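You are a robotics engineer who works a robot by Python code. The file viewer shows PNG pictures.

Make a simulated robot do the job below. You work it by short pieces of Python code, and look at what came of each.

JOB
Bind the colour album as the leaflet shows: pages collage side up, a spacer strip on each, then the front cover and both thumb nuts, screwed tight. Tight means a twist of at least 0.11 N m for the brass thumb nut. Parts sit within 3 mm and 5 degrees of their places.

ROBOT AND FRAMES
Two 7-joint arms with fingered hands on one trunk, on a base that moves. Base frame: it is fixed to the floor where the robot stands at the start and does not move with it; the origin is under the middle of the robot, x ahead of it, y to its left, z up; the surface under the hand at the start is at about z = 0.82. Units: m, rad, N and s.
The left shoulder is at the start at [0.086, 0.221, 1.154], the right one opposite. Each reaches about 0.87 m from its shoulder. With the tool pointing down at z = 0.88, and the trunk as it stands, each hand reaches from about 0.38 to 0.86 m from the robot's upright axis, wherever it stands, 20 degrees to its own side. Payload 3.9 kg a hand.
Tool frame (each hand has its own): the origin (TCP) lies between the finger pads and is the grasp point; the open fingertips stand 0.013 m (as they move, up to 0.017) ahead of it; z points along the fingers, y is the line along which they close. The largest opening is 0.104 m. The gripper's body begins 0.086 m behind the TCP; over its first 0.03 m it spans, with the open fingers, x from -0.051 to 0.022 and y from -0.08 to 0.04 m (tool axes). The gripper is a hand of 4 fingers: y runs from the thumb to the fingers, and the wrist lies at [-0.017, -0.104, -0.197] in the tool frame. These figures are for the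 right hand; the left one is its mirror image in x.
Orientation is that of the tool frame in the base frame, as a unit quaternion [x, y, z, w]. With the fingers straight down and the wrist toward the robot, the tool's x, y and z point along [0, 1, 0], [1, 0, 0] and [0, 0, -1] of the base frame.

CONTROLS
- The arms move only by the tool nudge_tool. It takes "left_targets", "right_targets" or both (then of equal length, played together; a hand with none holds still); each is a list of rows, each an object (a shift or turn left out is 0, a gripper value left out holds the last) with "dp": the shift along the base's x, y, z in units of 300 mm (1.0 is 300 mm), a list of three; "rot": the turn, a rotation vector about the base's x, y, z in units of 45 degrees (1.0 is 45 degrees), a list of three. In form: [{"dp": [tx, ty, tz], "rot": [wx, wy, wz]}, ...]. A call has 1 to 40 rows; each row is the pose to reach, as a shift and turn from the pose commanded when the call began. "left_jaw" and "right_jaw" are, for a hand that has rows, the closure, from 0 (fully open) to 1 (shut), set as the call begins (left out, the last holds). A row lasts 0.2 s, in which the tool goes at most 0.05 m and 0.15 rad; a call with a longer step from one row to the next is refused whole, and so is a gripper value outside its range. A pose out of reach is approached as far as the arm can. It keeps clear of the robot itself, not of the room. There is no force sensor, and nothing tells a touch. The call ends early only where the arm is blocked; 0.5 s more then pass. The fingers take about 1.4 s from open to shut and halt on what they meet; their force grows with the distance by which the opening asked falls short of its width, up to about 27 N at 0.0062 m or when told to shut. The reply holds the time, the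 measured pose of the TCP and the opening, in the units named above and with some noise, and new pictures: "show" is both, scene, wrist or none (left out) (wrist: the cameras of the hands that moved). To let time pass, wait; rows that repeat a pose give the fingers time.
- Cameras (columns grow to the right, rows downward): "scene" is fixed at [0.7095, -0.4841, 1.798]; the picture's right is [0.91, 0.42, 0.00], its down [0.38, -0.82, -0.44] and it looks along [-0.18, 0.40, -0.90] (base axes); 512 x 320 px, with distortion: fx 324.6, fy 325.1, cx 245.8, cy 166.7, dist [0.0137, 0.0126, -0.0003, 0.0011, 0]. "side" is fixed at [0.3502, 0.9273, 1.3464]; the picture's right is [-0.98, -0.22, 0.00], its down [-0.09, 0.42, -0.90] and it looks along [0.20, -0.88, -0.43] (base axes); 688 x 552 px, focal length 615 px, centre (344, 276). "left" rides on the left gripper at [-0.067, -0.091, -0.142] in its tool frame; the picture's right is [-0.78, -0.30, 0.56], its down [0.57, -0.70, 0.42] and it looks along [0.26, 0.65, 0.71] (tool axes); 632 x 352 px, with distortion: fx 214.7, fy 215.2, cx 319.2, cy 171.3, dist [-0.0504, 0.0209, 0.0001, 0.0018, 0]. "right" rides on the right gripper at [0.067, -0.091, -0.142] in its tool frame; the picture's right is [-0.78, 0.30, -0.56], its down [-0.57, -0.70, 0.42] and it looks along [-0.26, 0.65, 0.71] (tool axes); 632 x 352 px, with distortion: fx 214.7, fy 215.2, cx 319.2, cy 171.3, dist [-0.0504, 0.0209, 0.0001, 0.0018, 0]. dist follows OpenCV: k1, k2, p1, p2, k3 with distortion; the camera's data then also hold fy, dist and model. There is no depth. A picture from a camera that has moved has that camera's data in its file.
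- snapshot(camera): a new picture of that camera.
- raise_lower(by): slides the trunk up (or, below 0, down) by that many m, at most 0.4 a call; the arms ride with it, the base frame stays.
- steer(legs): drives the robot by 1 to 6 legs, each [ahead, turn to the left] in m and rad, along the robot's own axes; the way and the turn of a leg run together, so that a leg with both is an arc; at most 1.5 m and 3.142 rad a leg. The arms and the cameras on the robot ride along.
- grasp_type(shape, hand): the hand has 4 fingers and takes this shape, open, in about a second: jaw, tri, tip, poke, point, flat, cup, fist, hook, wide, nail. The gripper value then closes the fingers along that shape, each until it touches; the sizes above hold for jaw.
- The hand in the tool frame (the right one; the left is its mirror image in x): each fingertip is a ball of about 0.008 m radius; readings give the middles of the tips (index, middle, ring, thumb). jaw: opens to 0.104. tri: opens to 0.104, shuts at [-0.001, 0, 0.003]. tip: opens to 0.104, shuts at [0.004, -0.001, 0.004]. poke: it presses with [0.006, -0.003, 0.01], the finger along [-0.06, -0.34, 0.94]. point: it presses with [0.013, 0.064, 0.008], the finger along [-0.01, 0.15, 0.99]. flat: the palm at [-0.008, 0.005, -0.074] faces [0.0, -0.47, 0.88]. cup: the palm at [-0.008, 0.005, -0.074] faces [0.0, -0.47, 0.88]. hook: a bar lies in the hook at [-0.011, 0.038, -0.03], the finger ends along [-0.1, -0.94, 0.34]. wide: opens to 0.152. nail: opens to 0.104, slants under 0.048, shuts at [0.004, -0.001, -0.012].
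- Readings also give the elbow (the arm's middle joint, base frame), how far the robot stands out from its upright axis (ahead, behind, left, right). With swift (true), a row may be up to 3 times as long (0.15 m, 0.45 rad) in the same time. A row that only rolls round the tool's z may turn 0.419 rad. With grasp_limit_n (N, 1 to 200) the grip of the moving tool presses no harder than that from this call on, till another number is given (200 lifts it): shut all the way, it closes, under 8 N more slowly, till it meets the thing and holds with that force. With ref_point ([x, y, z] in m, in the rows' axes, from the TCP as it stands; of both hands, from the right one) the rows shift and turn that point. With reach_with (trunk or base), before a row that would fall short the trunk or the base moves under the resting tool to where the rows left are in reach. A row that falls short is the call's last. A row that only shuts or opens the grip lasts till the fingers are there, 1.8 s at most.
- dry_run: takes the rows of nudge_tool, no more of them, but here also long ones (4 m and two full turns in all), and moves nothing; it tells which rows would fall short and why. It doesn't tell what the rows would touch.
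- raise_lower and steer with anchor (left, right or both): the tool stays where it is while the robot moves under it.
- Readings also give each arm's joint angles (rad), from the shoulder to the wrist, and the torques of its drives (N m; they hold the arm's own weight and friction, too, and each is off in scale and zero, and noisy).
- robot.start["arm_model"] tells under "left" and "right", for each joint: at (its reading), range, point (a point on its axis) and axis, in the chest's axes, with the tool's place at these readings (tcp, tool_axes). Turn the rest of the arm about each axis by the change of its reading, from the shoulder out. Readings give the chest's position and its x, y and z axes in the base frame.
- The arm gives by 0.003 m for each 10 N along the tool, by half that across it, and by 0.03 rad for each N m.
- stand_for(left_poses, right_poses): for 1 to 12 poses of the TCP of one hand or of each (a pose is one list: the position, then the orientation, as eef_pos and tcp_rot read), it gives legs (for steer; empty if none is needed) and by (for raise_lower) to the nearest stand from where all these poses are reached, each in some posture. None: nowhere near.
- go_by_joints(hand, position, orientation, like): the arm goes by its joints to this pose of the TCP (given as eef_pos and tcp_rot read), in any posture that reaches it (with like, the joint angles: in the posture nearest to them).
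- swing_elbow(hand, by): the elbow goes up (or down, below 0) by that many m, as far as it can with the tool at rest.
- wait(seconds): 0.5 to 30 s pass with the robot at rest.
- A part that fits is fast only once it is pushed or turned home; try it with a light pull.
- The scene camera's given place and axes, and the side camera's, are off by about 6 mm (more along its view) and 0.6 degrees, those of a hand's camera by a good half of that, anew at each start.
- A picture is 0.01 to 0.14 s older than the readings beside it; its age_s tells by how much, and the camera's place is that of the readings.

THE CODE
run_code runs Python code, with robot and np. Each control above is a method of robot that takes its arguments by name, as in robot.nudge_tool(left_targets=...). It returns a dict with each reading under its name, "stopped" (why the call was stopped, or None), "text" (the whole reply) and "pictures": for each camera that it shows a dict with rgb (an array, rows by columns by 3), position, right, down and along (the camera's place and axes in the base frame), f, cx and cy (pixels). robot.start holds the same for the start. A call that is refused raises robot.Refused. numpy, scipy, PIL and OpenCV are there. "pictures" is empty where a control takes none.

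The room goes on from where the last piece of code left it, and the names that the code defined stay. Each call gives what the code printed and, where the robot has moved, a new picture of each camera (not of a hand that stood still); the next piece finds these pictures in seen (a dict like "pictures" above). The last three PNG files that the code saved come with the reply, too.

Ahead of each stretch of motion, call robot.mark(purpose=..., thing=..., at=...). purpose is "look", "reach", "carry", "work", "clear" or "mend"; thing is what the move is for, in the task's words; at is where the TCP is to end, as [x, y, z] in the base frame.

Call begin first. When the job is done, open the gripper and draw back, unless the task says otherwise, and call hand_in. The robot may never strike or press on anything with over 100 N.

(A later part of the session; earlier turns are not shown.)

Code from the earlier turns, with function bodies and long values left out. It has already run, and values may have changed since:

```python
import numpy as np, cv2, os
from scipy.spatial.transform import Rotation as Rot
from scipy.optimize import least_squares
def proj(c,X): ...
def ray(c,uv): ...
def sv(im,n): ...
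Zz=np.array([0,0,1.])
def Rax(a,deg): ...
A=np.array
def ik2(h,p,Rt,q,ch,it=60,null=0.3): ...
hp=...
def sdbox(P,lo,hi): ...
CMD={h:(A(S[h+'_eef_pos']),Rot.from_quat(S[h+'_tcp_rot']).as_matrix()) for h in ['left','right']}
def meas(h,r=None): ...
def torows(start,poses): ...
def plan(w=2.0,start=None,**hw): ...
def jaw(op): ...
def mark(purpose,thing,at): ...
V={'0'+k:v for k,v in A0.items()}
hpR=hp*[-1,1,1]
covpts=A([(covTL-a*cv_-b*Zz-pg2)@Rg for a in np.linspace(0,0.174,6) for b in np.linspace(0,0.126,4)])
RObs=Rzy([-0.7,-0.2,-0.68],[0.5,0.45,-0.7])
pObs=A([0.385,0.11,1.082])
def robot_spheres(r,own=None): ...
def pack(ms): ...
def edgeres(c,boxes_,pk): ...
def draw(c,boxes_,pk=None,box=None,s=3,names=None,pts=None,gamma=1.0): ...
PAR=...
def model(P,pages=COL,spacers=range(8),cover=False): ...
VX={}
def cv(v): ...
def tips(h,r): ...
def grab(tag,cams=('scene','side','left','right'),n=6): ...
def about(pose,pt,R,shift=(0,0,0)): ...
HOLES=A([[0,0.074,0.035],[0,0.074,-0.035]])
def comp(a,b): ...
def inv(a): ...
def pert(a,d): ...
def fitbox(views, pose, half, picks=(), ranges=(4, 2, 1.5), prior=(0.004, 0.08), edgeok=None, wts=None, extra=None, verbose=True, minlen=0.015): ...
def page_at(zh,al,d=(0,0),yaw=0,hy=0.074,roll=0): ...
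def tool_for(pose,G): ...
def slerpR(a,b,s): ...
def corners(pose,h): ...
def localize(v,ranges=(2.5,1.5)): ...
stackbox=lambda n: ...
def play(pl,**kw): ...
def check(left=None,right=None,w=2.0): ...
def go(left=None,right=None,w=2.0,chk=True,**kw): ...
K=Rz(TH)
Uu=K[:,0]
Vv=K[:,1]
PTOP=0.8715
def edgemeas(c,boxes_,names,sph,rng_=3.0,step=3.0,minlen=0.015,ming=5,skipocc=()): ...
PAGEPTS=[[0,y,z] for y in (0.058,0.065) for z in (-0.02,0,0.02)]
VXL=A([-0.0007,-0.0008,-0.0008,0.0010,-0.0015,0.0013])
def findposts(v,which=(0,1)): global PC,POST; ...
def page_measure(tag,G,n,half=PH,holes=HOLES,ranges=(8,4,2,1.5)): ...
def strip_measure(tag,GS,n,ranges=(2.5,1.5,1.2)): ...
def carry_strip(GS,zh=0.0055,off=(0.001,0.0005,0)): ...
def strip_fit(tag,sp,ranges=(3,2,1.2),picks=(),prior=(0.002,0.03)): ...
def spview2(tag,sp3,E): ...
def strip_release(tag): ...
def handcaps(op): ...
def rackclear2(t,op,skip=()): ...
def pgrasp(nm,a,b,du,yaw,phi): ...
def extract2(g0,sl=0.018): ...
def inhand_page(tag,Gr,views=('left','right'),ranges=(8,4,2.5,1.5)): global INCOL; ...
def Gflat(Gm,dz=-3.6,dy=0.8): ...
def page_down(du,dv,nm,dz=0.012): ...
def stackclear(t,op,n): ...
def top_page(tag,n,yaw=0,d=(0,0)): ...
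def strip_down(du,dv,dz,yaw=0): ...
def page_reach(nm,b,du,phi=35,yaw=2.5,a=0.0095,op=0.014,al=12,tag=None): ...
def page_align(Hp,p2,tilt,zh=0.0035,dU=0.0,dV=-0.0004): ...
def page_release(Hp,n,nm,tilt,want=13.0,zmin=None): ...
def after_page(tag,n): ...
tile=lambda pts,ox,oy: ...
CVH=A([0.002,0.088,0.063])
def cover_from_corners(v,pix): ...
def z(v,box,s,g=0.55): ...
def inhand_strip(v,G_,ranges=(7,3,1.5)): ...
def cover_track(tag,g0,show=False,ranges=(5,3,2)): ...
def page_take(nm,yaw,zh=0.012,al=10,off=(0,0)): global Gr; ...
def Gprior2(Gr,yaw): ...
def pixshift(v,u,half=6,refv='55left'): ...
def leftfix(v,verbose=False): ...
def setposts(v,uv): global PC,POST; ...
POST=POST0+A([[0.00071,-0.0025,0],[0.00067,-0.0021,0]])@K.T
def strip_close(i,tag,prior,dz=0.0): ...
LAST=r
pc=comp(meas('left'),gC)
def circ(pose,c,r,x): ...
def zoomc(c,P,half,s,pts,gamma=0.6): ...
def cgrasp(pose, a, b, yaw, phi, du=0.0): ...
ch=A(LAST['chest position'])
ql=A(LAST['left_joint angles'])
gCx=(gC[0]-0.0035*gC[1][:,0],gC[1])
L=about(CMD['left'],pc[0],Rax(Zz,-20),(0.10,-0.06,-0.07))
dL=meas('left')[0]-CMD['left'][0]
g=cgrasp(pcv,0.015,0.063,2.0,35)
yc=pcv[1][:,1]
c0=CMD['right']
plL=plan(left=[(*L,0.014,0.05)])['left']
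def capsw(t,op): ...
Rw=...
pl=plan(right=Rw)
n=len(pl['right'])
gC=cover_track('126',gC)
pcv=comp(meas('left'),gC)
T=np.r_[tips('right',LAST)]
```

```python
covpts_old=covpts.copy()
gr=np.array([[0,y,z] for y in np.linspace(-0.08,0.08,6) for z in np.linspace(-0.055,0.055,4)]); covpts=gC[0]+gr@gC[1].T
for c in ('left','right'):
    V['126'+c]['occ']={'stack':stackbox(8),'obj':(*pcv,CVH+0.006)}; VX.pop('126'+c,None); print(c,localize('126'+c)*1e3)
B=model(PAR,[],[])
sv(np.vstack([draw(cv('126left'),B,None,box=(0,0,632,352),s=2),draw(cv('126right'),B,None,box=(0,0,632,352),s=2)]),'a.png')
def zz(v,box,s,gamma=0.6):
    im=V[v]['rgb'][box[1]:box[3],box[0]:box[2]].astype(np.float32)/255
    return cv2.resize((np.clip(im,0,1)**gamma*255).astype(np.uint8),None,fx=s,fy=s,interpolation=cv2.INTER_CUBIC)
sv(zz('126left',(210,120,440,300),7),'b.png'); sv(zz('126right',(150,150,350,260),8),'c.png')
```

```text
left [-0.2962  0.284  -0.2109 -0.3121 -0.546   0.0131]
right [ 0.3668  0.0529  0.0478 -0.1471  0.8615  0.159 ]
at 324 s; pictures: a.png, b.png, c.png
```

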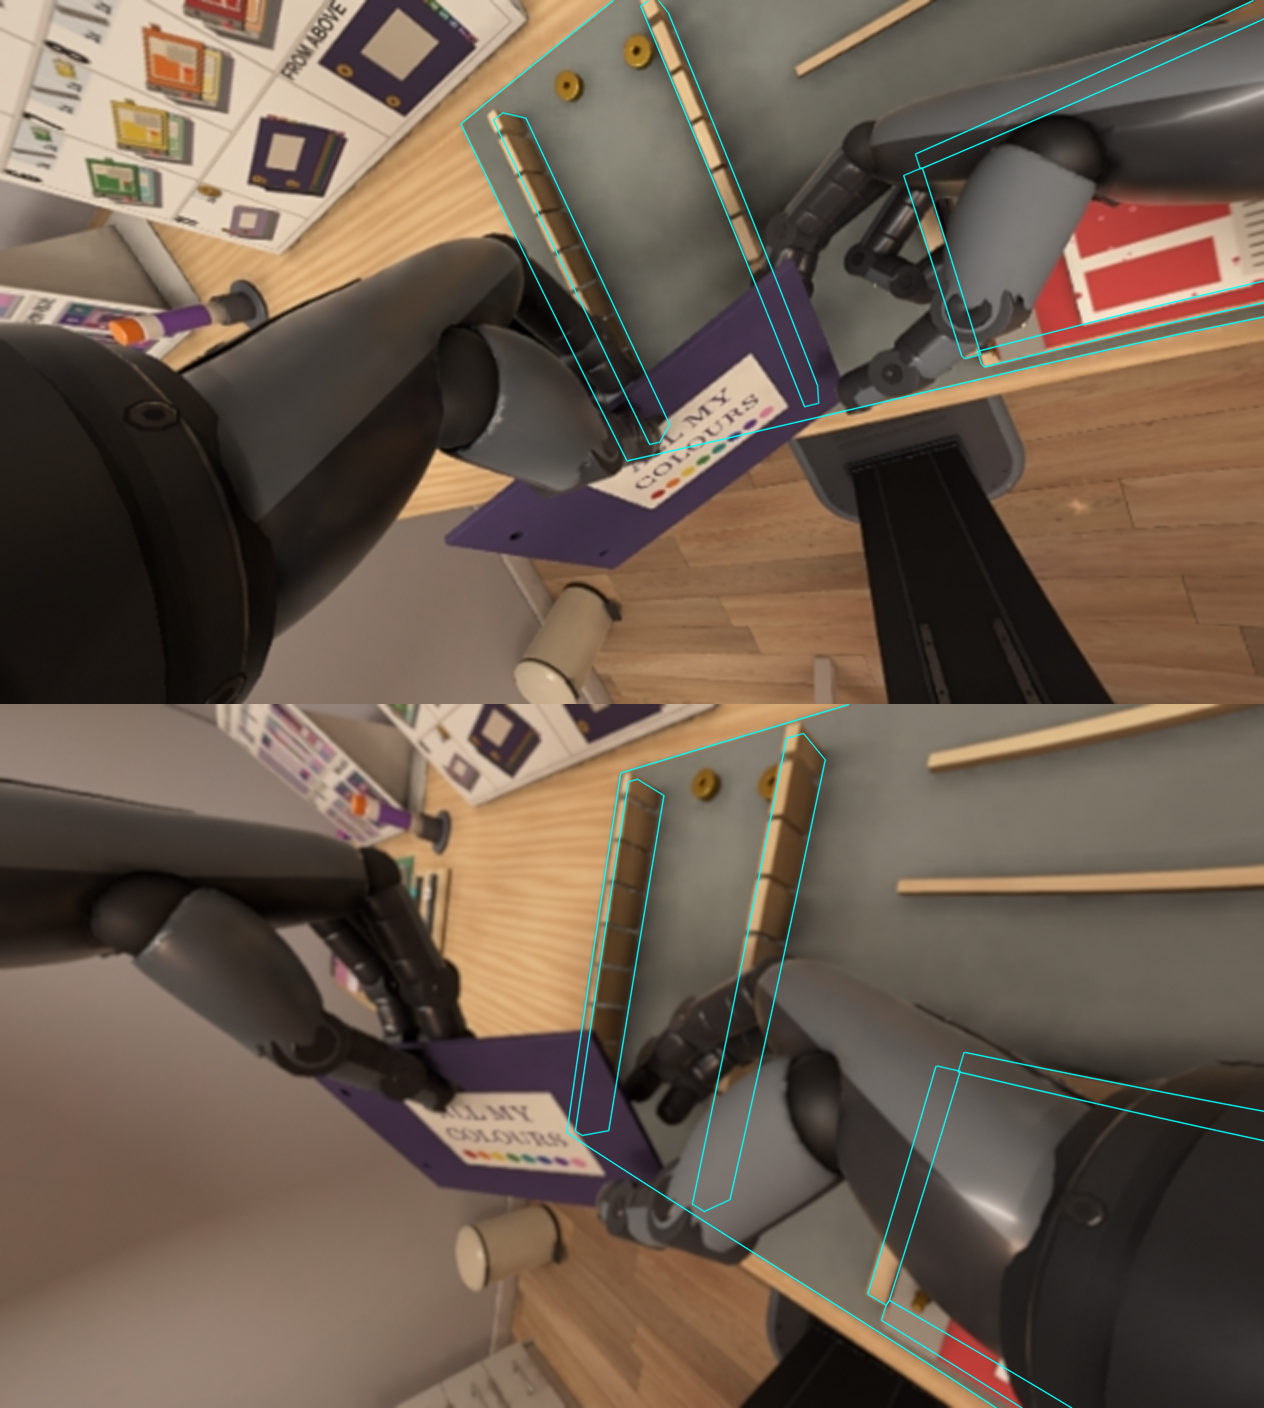

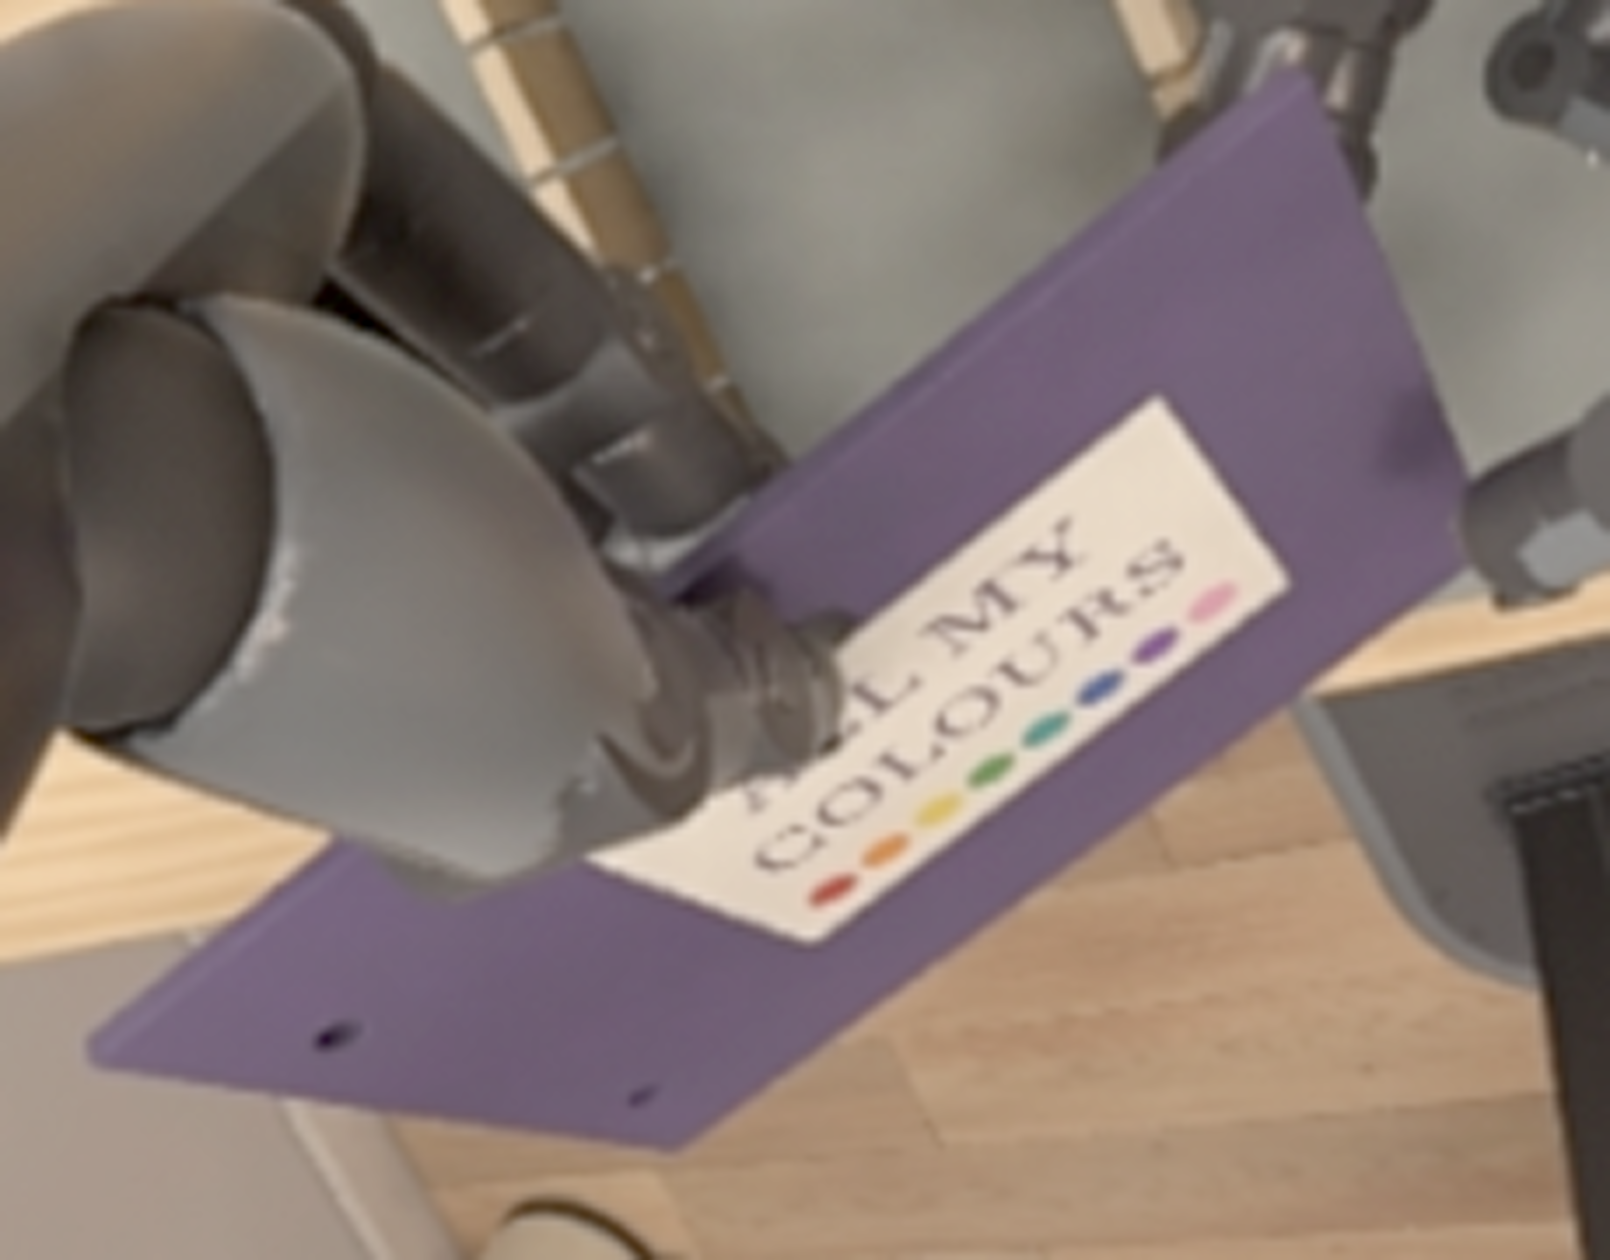

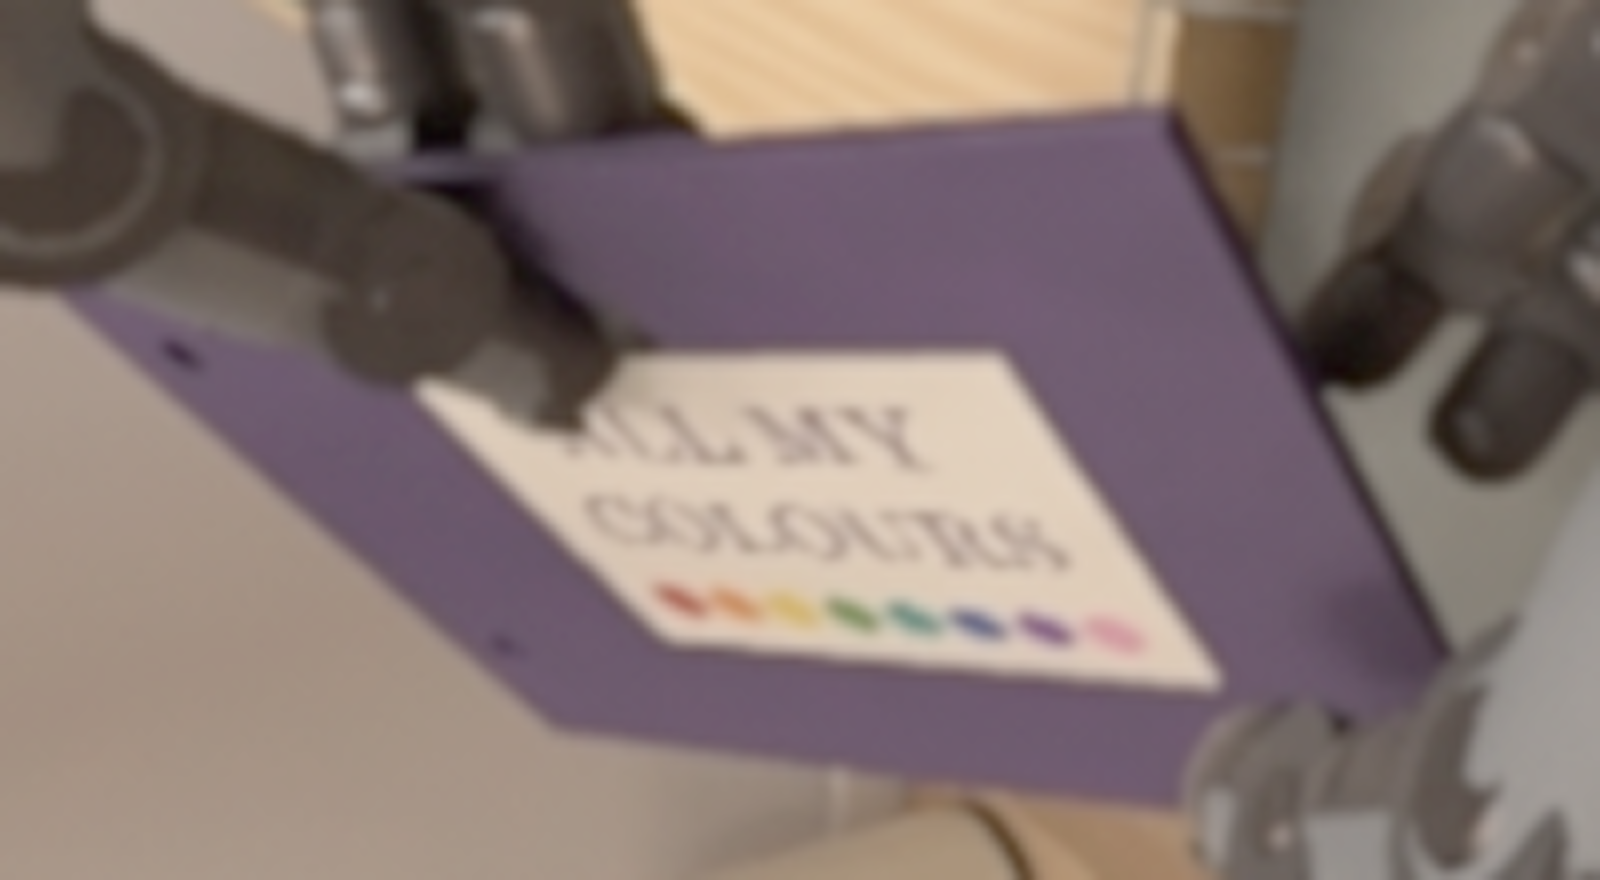

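```python
pl_=lambda X,Y:A([210+X/7-0.5,120+Y/7-0.5]); pr_=lambda X,Y:A([150+X/8-0.5,150+Y/8-0.5])
PK={'tt':((1310,78),(1160,122)),'bs':((675,1152),(550,727)),'TR':((1160,397),(1002,350)),'BR':((1292,582),(1223,690)),'BL':((813,945),(668,645)),'h0':((337,1035),(182,355)),'h1':((643,1096),(505,645))}
cl,cr=cv('126left'),cv('126right'); W3={}
for k,(a,b) in PK.items():
    f=lambda P:np.r_[proj(cl,P)[0]-pl_(*a),proj(cr,P)[0]-pr_(*b)]
    s=least_squares(f,pcv[0],x_scale=0.001); W3[k]=s.x; print(k,((s.x-pcv[0])@pcv[1]*1e3).round(1),s.fun.round(2))
print(np.linalg.norm(W3['h0']-W3['h1']),np.linalg.norm(W3['tt']-W3['bs']),2*np.hypot(*CVH[1:]))
```

```text
tt [ -3.1 -86.8  63.2] [-0.02 -0.04 -0.01  0.04]
bs [ -4.7  85.8 -59.2] [ 0.07  0.12  0.04 -0.15]
TR [ -3.5 -56.8  35.5] [-0.15 -0.27 -0.07  0.29]
BR [ -4.6 -57.  -24.5] [ 0.22  0.38  0.1  -0.4 ]
BL [ -4.6  33.4 -26.1] [ 0.3   0.53  0.16 -0.63]
h0 [-3.8 73.5 35.7] [ 0.12  0.22  0.07 -0.28]
h1 [ -4.4  73.4 -33. ] [ 0.05  0.09  0.03 -0.11]
0.06867742764815629 0.2116519216989495 0.216453228204155
at 324 s; pictures: none, as the robot has not moved
```

```python
CPT={'tt':[-0.002,-0.088,0.063],'bs':[-0.002,0.088,-0.063],'h0':[-0.002,0.074,0.035],'h1':[-0.002,0.074,-0.035]}
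pk=[('126left',CPT[k],pl_(*PK[k][0])) for k in CPT]+[('126right',CPT[k],pr_(*PK[k][1])) for k in CPT]
p1,_=fitbox(['126left','126right'],pcv,CVH,pk,ranges=(),prior=(0.01,0.1))
print(((p1[0]-pcv[0])@pcv[1]*1e3).round(1),np.degrees(Rot.from_matrix(pcv[1].T@p1[1]).as_rotvec()).round(1))
print('left tips',((tips('left',LAST)-p1[0])@p1[1]*1e3).round(1).tolist()); print('right tips',((tips('right',LAST)-p1[0])@p1[1]*1e3).round(1).tolist())
g=cgrasp(p1,0.015,0.063,1.5,35); eR=meas('right')[0]-CMD['right'][0]; t=(g[0]-0.7*eR,g[1])
print((t[0]-CMD['right'][0])@p1[1]*1e3,np.degrees(Rot.from_matrix(t[1]@CMD['right'][1].T).as_rotvec()))
mark('reach','front cover',t[0])
go(right=[(*t,0.006)],w=1,rjaw=jaw(0.016))
print('right tips',((tips('right',LAST)-p1[0])@p1[1]*1e3).round(1).tolist())
play({'right':[CMD['right']]*2},rjaw=1.0,grasp_limit_n=24)
print('right tips',((tips('right',LAST)-p1[0])@p1[1]*1e3).round(1).tolist(),LAST['right_fingertips'],LAST['left_fingertips'])
grab('127',('left','right','side'),4)
sv(np.hstack([zz('127left',(280,110,500,290),4),zz('127right',(150,110,370,290),4)]),'a.png')
```

```text
{} [[0.2, -0.2], [-0.4, 0.6], [-0.6, 0.5], [-0.2, 0.1], [0.1, -0.0], [0.7, 0.2], [0.2, -0.3], [0.7, -0.0]]
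[-1.3  0.9  0.2] [-0.1  0.2 -0. ]
left tips [[2.5, -9.9, 38.1], [3.8, 8.5, 37.2], [3.5, 26.8, 39.0], [-4.9, -1.1, 39.4]]
right tips [[25.0, -79.9, 6.1], [23.9, -90.9, -11.1], [-10.4, -148.3, 6.2], [-28.8, -83.8, -1.1]]
[ 1.2557 13.5569 -0.9347] [ 0.0045 -0.1838  0.6247]
right t=324.8 p [ 0.464  -0.0198  0.9573] err mm [-1.4  0.5 -1.9] mrad [-1.  4.  0.] open 0.0176 q [ 0.26  0.59 -0.4   1.84  1.59 -1.27  1.04] chz 1.2575 
right tips [[16.6, -64.2, 1.6], [16.5, -76.4, -12.7], [-8.4, -132.8, 4.2], [-17.2, -68.6, -3.3]]
right t=326.4 p [ 0.4642 -0.02    0.9574] err mm [-1.2  0.3 -1.8] mrad [ 0.  3. -1.] open 0.0 q [ 0.26  0.59 -0.4   1.84  1.59 -1.27  1.04] chz 1.2575 
right tips [[7.2, -64.4, 2.0], [6.7, -75.1, -12.1], [-7.5, -137.5, 8.6], [-7.7, -69.2, -2.6]] [[0.0073, 0.0065, 0.0042], [-0.0104, 0.0063, 0.0035], [-0.0293, -0.0063, -0.0598], [0.0005, -0.0083, 0.0026]] [[-0.0069, 0.006, 0.0046], [0.0113, 0.0036, 0.004], [0.0292, 0.0009, 0.0011], [-0.0017, -0.0042, 0.0031]]
at 326 s; pictures: scene, right, side, a.png
```

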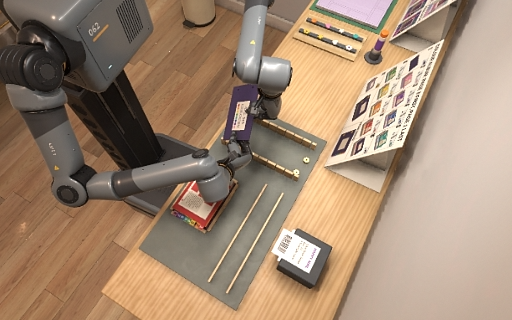

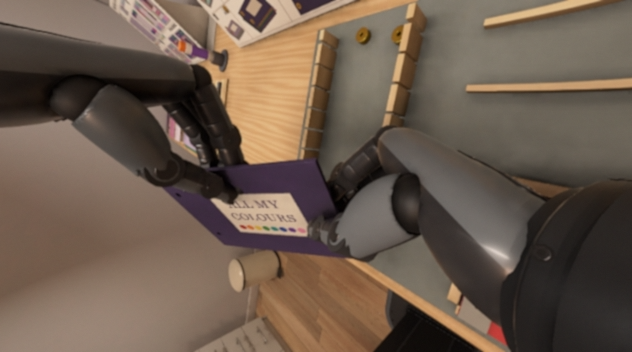

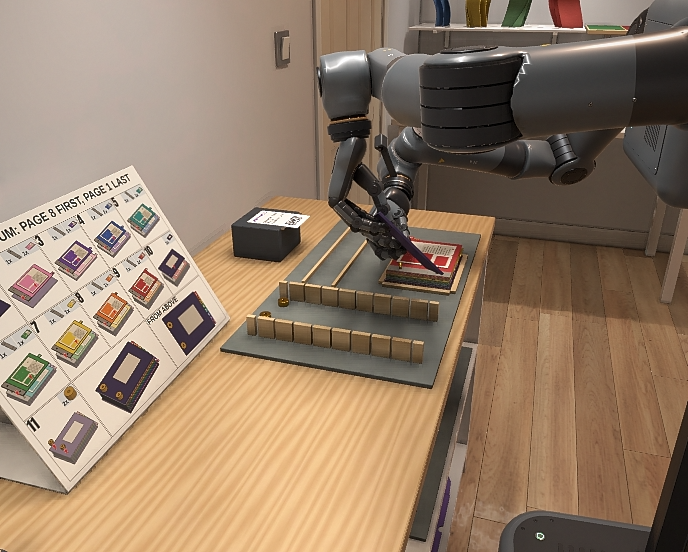

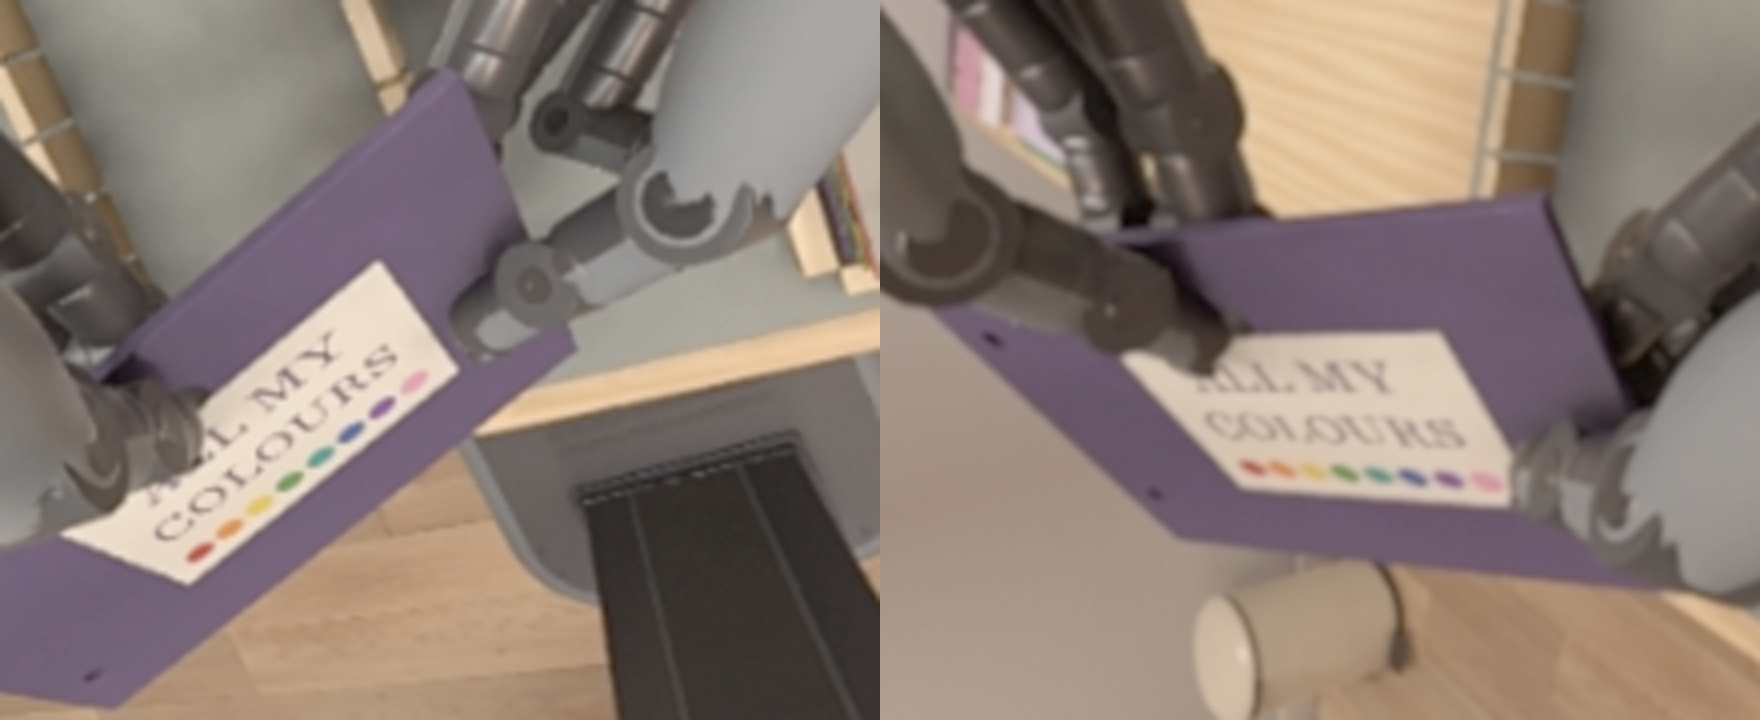

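```python
mark('clear','front cover',CMD['left'][0])
play({'left':[CMD['left']]*2},ljaw=jaw(0.04))
print(LAST['left_fingertips'],LAST['right_fingertips'])
grab('128',('left','right','side'),4)
sv(np.hstack([zz('128left',(210,110,500,290),3),zz('128right',(110,110,370,290),3)]),'a.png')
```

```text
left t=328.2 p [0.4827 0.0388 1.012 ] err mm [-1.6 -0.3  0. ] mrad [-1. -1.  3.] open 0.0395 q [ 1.35  0.69 -1.26  1.7   1.6  -1.77  1.43] chz 1.2575 
[[-0.009, 0.0267, 0.0042], [0.0109, 0.0281, 0.0035], [0.0326, 0.0279, 0.0], [0.0007, -0.029, 0.0031]] [[0.0073, 0.0065, 0.0042], [-0.0104, 0.0063, 0.0035], [-0.0298, -0.0049, -0.0645], [-0.0008, -0.0082, 0.0015]]
at 328 s; pictures: scene, left, side, a.png
```

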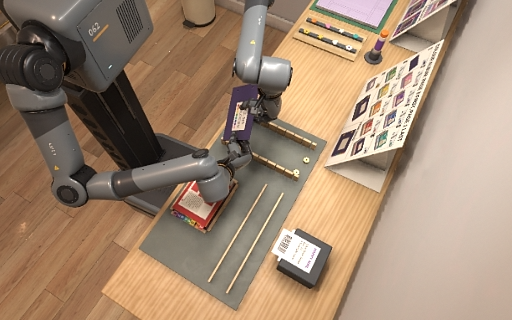

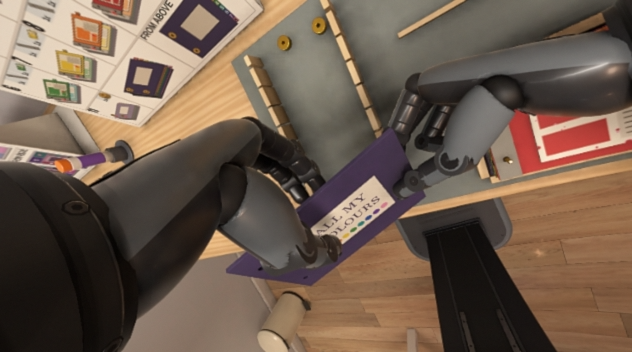

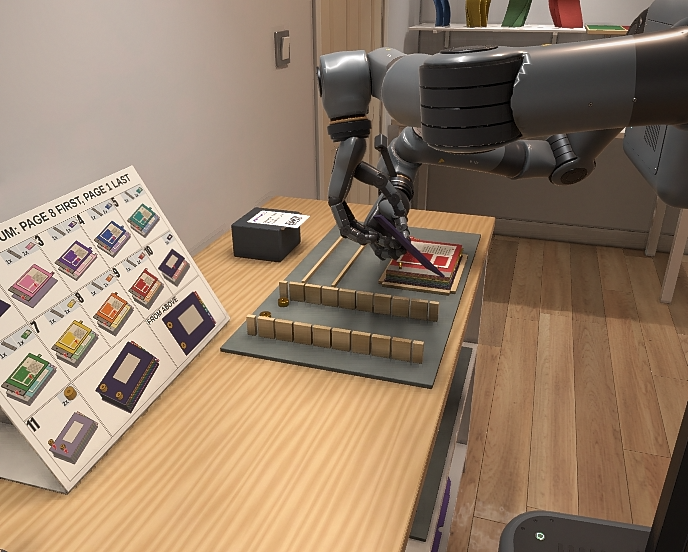

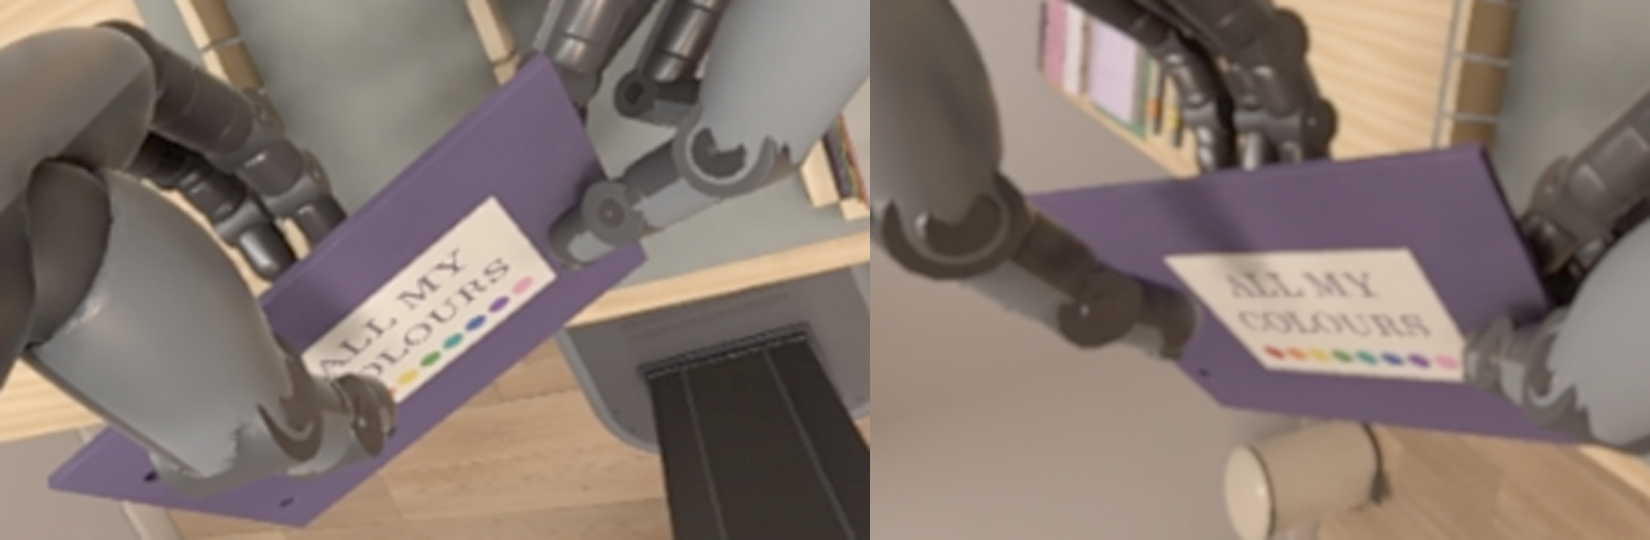

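```python
print(PAGEPTS)
covpts=np.zeros((1,3))
for c in ('left','right'):
    V['128'+c]['occ']={'stack':stackbox(8),'obj':(*p1,CVH+0.008)}; localize('128'+c)
INCOL=PAGEPTS
p2,E=fitbox(['128right','128left'],p1,CVH,(),ranges=(6,3,1.5),prior=(0.005,0.06)); INCOL=None
sv(np.hstack([draw(cv('128left'),{'c':(*p2,CVH)},E['128left'],box=(210,110,500,290),s=3,gamma=0.6),draw(cv('128right'),{'c':(*p2,CVH)},E['128right'],box=(110,110,370,290),s=3,gamma=0.6)]),'a.png')
G=comp(inv(meas('right')),p2); print(G, np.degrees(Rot.from_matrix(p1[1].T@p2[1]).as_rotvec()))
print([(al,[stackclear(tool_for(page_at(PTOP-d,al),G),op,8) for d,op in ((0.002,0.0),(0.005,0.0),(0.005,0.012))]) for al in (10,11,12,13,14)])
```

```text
[[0, 0.058, -0.02], [0, 0.058, 0], [0, 0.058, 0.02], [0, 0.065, -0.02], [0, 0.065, 0], [0, 0.065, 0.02]]
{'128right': (91, 0.21), '128left': (66, 0.14)} []
(array([0.0393, 0.0006, 0.0644]), array([[-0.0197,  0.5412,  0.8407],
       [ 0.9983, -0.0349,  0.0459],
       [ 0.0542,  0.8402, -0.5396]])) [-2.1556  2.9431  0.4108]
[(10, [9.7, 7.3, 3.1]), (11, [12.2, 9.6, 5.5]), (12, [14.7, 12.0, 8.0]), (13, [17.2, 14.6, 10.7]), (14, [19.7, 17.1, 13.2])]
at 328 s; pictures: a.png
```

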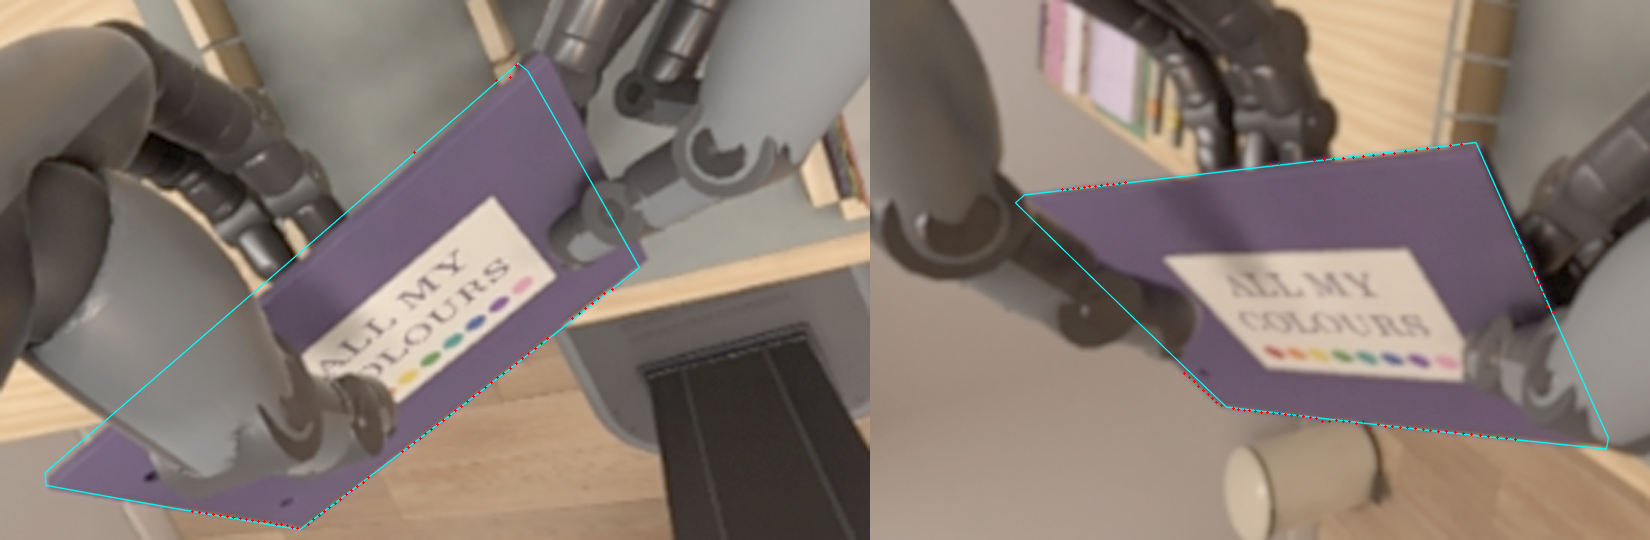

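```python
def oncover(c,uv,pose,x=-0.002):
    o=(c['position']-pose[0])@pose[1]; d=ray(c,uv)[0]@pose[1]; return o+d*(x-o[0])/d[0]
for k in ('TR','BR','BL','h0','h1','tt','bs'): print(k,(oncover(cl,pl_(*PK[k][0]),p1)*1e3).round(1),(oncover(cr,pr_(*PK[k][1]),p1)*1e3).round(1))
```

```text
TR [ -2.  -57.7  34.3] [ -2.  -57.6  35.2]
BR [ -2.  -58.  -26.5] [ -2.  -56.  -27.9]
BL [ -2.   33.1 -27.4] [ -2.   36.6 -30. ]
h0 [-2.  73.2 35.1] [-2.  74.9 34.5]
h1 [ -2.   73.8 -35. ] [ -2.   75.6 -35.3]
tt [ -2.  -87.8  63. ] [ -2.  -87.9  63. ]
bs [ -2.   86.7 -62.1] [ -2.   89.1 -62.6]
at 328 s; pictures: none, as the robot has not moved
```

```python
LAB=A([-0.0022,-0.012,0.0037,0.0457,0.0307])
def covboxes(q,lab): return {'obj':(q[0],q[1],CVH),'lab':(q[0]+q[1]@lab[:3],q[1],A([1e-5,lab[3],lab[4]]))}
def cover_fit(views,pose,ranges=(5,3,1.5),free=False,picks=(),prior=(0.006,0.08),noocc=False):
    global INCOL,LAB
    p0=pose; lab=LAB.copy()
    for rg_ in ranges:
        E={}
        for v in views:
            c=cv(v); B=covboxes(pose,lab); sph=robot_spheres(c['rd'],c['cam']).copy(); sph[:,3]*=0.85
            INCOL=PAGEPTS
            try: m=edgemeas(c,{'obj':B['obj']},['obj'],sph,rng_=rg_,step=2.5,ming=3)
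            finally: INCOL=None
            m+=edgemeas(c,{'lab':B['lab']},['lab'],sph,rng_=rg_,step=2.5,ming=20)
            E[v]=pack(m)
        cs={v:cv(v) for v in views}
        def f(d,split=False):
            q=pert(pose,d[:6]); l=lab+(d[6:] if free else 0); B=covboxes(q,l)
            rr={v:edgeres(cs[v],B,E[v]) for v in E}; rp=[proj(cs[v],q[0]+q[1]@A(l_))[0]-uv for v,l_,uv in picks]
            if split: return rr,rp
            e=np.concatenate([rr[v]/(0.3*max(1,rg_/1.5)) for v in rr]); e=np.sign(e)*np.sqrt(np.log1p(e*e))*0.45
            return np.r_[e,np.concatenate([np.zeros(0)]+rp)/0.15,(q[0]-p0[0])/prior[0],Rot.from_matrix(q[1]@p0[1].T).as_rotvec()/prior[1],(l-LAB)/A([0.0003,0.002,0.002,0.002,0.002])]
        s=least_squares(f,np.zeros(11 if free else 6),x_scale=([0.001]*3+[0.01]*3+[0.001]*5)[:11 if free else 6]); rr,rp=f(s.x,True); pose=pert(pose,s.x[:6])
        if free: lab=lab+s.x[6:]
    print({v:(len(r),round(float(np.median(np.abs(r))),2)) for v,r in rr.items()},[x.round(1).tolist() for x in rp],lab*1e3 if free else '')
    return pose,E,lab
pz,E,lab=cover_fit(['126left','126right'],p1,(3,2,1.5),free=True); LAB=lab
p2,E,lab=cover_fit(['128left','128right'],pz,(6,4,2.5,1.5))
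sv(np.hstack([draw(cv('128left'),covboxes(p2,LAB),E['128left'],box=(210,110,500,290),s=3,gamma=0.6,pts=p2[0]+(HOLES-[0.002,0,0])@p2[1].T),draw(cv('128right'),covboxes(p2,LAB),E['128right'],box=(110,110,370,290),s=3,gamma=0.6,pts=p2[0]+(HOLES-[0.002,0,0])@p2[1].T)]),'a.png')
G=comp(inv(meas('right')),p2); print(G, np.degrees(Rot.from_matrix(pz[1].T@p2[1]).as_rotvec()))
print('right tips',((tips('right',LAST)-p2[0])@p2[1]*1e3).round(1).tolist())
print([(al,[stackclear(tool_for(page_at(PTOP-d,al),G),op,8) for d,op in ((0.002,0.0),(0.005,0.0),(0.005,0.012))]) for al in (10,11,12,13,14)])
```

```text
{'126left': (219, 0.17), '126right': (192, 0.33)} [] [ -2.2224 -12.473    4.9879  45.1533  30.7912]
{'128left': (147, 0.12), '128right': (158, 0.17)} [] 
(array([ 0.0405, -0.0028,  0.0586]), array([[ 0.0091,  0.5476,  0.8367],
       [ 0.999 , -0.0411,  0.0161],
       [ 0.0432,  0.8357, -0.5475]])) [-1.5023  1.4558  0.931 ]
right tips [[6.6, -64.0, 2.2], [6.2, -74.3, -12.3], [-8.1, -141.3, 8.6], [-8.3, -70.1, -3.4]]
[(10, [4.8, 2.3, -1.8]), (11, [7.3, 4.7, 0.8]), (12, [9.8, 7.2, 3.4]), (13, [12.2, 9.7, 5.8]), (14, [14.7, 12.1, 8.3])]
at 328 s; pictures: a.png
```

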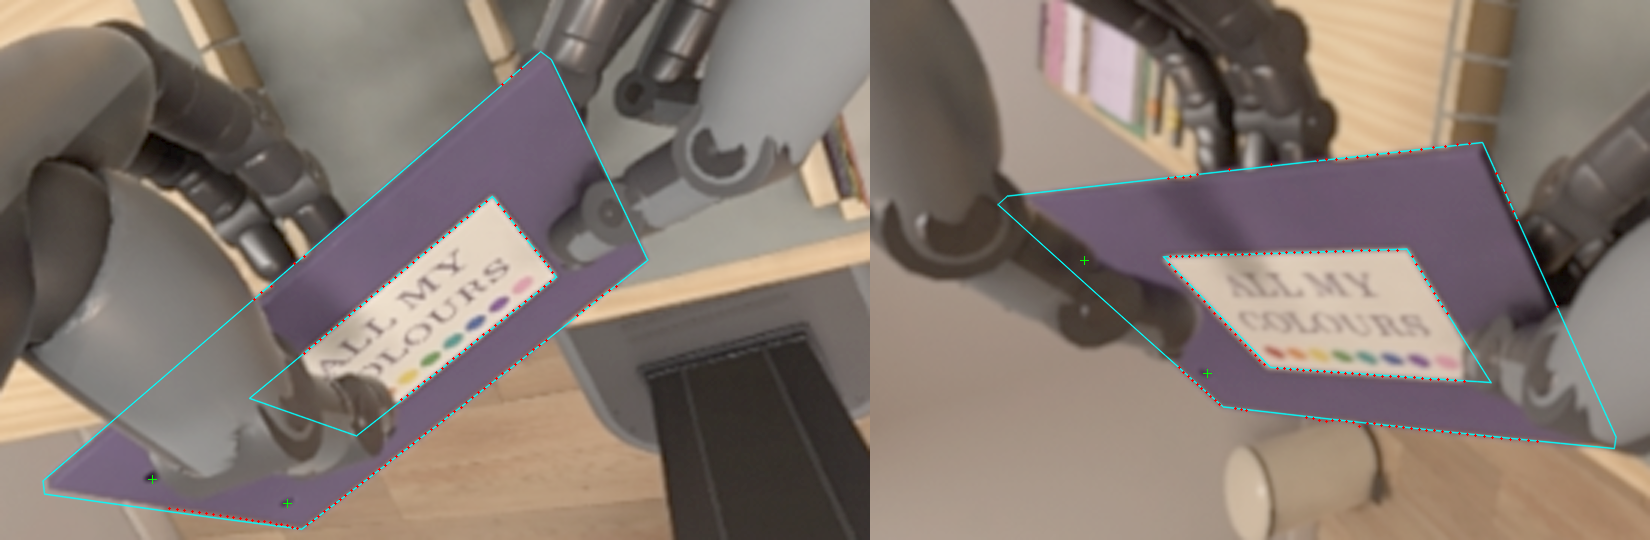

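```python
COVER_IN_LEFT=False
c0=CMD['right']; l0=CMD['left']; hov=tool_for(page_at(PTOP+0.017,12.5),G); yc=p2[1][:,1]; zc=p2[1][:,2]
Rw=[(c0[0]-0.02*yc+[0,0,0.006],c0[1],0.008),(c0[0]*0.5+hov[0]*0.5+[0,0,0.035],slerpR(c0[1],hov[1],0.55),0.025,0.08),(hov[0]+[0,0,0.012],hov[1],0.02,0.08),(*hov,0.006)]
Lw=[(l0[0]+0.045*zc,l0[1],0.015),(pObs+[0.03,-0.01,0.005],slerpR(l0[1],RObs,0.7),0.02),(pObs,RObs,0.012)]
pl=plan(right=Rw,left=Lw); print(len(pl['right']))
def lcaps(t,op): s=handcaps(op).copy(); s[:,0]*=-1; s=np.r_[s,[[0.03,0.008+op/2,0,0.009],[0.033,0.03+op/2,-0.03,0.01]]]; return t[0]+s[:,:3]@t[1].T,s[:,3]
for tl,tr in zip(pl['left'],pl['right']):
    cp=comp(tr,G); P,r_=lcaps(tl,0.04); Pr,rr_=capsw(tr,0.0)
    print('left-cover %.0f'%((sdbox((P-cp[0])@cp[1],-CVH,CVH)-r_).min()*1e3),'cover zmin %.3f'%corners(cp,CVH)[:,2].min(),'fingers zmin %.3f'%(Pr[:,2]-rr_).min(),'stack',stackclear(tr,0,8),'post %.0f'%(min((np.linalg.norm(Pr-p_,axis=1)-rr_).min() for p_ in POST)*1e3))
print(robot.dry_run(left_targets=torows(CMD['left'],pl['left']),right_targets=torows(CMD['right'],pl['right']))['text'])
check(right=Rw+[(hov[0]-0.024*Zz,hov[1]),(hov[0]-0.024*Zz-0.05*Vv,Rax(Uu,-13)@hov[1])])
```

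```text
20
left-cover 14 cover zmin 0.911 fingers zmin 0.908 stack 56.0 post 58
left-cover 17 cover zmin 0.911 fingers zmin 0.908 stack 53.7 post 56
left-cover 15 cover zmin 0.912 fingers zmin 0.908 stack 51.0 post 52
left-cover 14 cover zmin 0.914 fingers zmin 0.910 stack 50.3 post 48
left-cover 17 cover zmin 0.920 fingers zmin 0.913 stack 53.2 post 44
left-cover 19 cover zmin 0.925 fingers zmin 0.916 stack 56.4 post 46
left-cover 7 cover zmin 0.931 fingers zmin 0.920 stack 60.0 post 49
left-cover 3 cover zmin 0.938 fingers zmin 0.924 stack 63.9 post 54
left-cover 28 cover zmin 0.944 fingers zmin 0.927 stack 67.6 post 59
left-cover 56 cover zmin 0.949 fingers zmin 0.928 stack 68.6 post 67
left-cover 87 cover zmin 0.950 fingers zmin 0.926 stack 65.9 post 77
left-cover 121 cover zmin 0.946 fingers zmin 0.920 stack 60.3 post 87
left-cover 154 cover zmin 0.936 fingers zmin 0.914 stack 54.6 post 94
left-cover 186 cover zmin 0.926 fingers zmin 0.909 stack 49.0 post 102
left-cover 216 cover zmin 0.916 fingers zmin 0.903 stack 43.7 post 113
left-cover 243 cover zmin 0.906 fingers zmin 0.898 stack 38.5 post 126
left-cover 261 cover zmin 0.897 fingers zmin 0.893 stack 35.7 post 136
left-cover 271 cover zmin 0.889 fingers zmin 0.887 stack 32.6 post 139
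left-cover 274 cover zmin 0.885 fingers zmin 0.883 stack 28.9 post 138
left-cover 275 cover zmin 0.884 fingers zmin 0.881 stack 27.5 post 137
every row is in reach
left fingertips at the last pose, as now bent (base frame): [[0.399, 0.114, 1.06], [0.39, 0.132, 1.063], [0.383, 0.15, 1.071], [0.365, 0.095, 1.101]]
right fingertips at the last pose, as now bent (base frame): [[0.433, -0.266, 0.911], [0.418, -0.275, 0.914], [0.433, -0.338, 0.942], [0.427, -0.268, 0.926]]
at 328 s; pictures: scene, side
```

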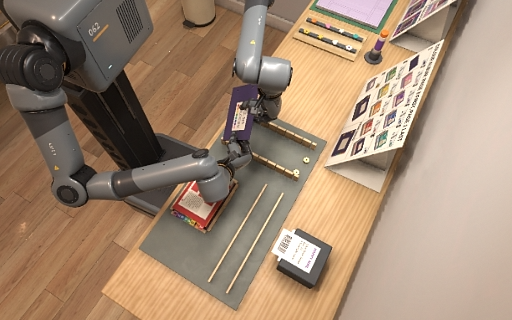

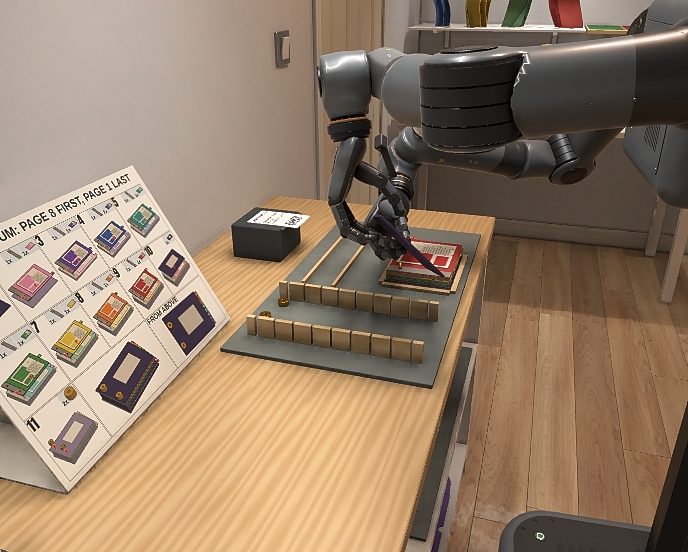

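```python
Lw=[(l0[0]+0.06*zc,l0[1],0.02),(l0[0]+0.06*zc+[-0.02,0.035,0.035],slerpR(l0[1],RObs,0.3),0.015),(pObs+[0.02,0,0.008],slerpR(l0[1],RObs,0.85),0.025),(pObs,RObs,0.012)]
pl=plan(right=Rw,left=Lw); d=[]
for tl,tr in zip(pl['left'],pl['right']):
    cp=comp(tr,G); P,r_=lcaps(tl,0.04); d.append(round((sdbox((P-cp[0])@cp[1],-CVH,CVH)-r_).min()*1e3))
print(d); assert min(d)>=12
mark('carry','front cover',hov[0]); go(right=Rw,left=Lw)
def cover_measure(tag,G,ranges=(8,5,3,1.5),free=False,picks=()):
    if tag+'left' not in V: grab(tag,('left','right','side'))
    pose=comp(meas('right'),G)
    for c in ('left','right'): V[tag+c]['occ']={'stack':stackbox(8),'obj':(*pose,CVH+0.005)}
    localize(tag+'right'); leftfix(tag+'left',True)
    p2,E,lab=cover_fit([tag+'right',tag+'left'],pose,ranges,free=free,picks=picks)
    Hp=p2[0]+HOLES@p2[1].T; Ht=p2[0]+(HOLES-[0.002,0,0])@p2[1].T
    print('holes rel posts',((Hp-POST)@K*1e3).round(2).tolist(),'tilt %.1f'%np.degrees(np.arcsin(-p2[1][2,1])))
    im=np.hstack([draw(cv(tag+'left'),covboxes(p2,lab),E[tag+'left'],box=(510,10,632,145),s=5,pts=np.r_[Ht,POST],gamma=0.6),draw(cv(tag+'right'),covboxes(p2,lab),E[tag+'right'],box=(145,150,385,285),s=5,pts=np.r_[Ht,POST],gamma=0.6)])
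    return p2,Hp,im
p2,Hp,im=cover_measure('129',G); sv(im,'a.png')
```

```text
[15, 17, 15, 18, 27, 32, 30, 32, 46, 69, 96, 127, 159, 190, 220, 248, 267, 274, 275, 275]
left t=332.7 p [0.382  0.1096 1.083 ] err mm [-3.  -0.4  1. ] mrad [ 0.  1. -3.] open 0.0399 q [ 1.46  1.21 -1.24  2.24  1.94 -1.69  1.85] chz 1.2563 
right t=332.7 p [ 0.4291 -0.2707  0.9175] err mm [-0.1 -0.1 -2.6] mrad [-5.  3.  2.] open 0.0 q [ 0.26  1.03 -0.33  1.68  1.74 -1.78  1.56] chz 1.2563 
129left [[-0.2199999988079071, -0.009999999776482582], [-0.27000001072883606, 0.12999999523162842], [-0.1899999976158142, 0.03999999910593033], [-0.6100000143051147, 0.6000000238418579]] post px [[557.3, 47.3], [542.4, 110.5]]
{'129right': (218, 0.23), '129left': (85, 0.23)} [] 
holes rel posts [[-0.77, -1.57, 13.15], [-0.74, -1.48, 13.71]] tilt 14.2
at 333 s; pictures: scene, right, left, side, a.png
```

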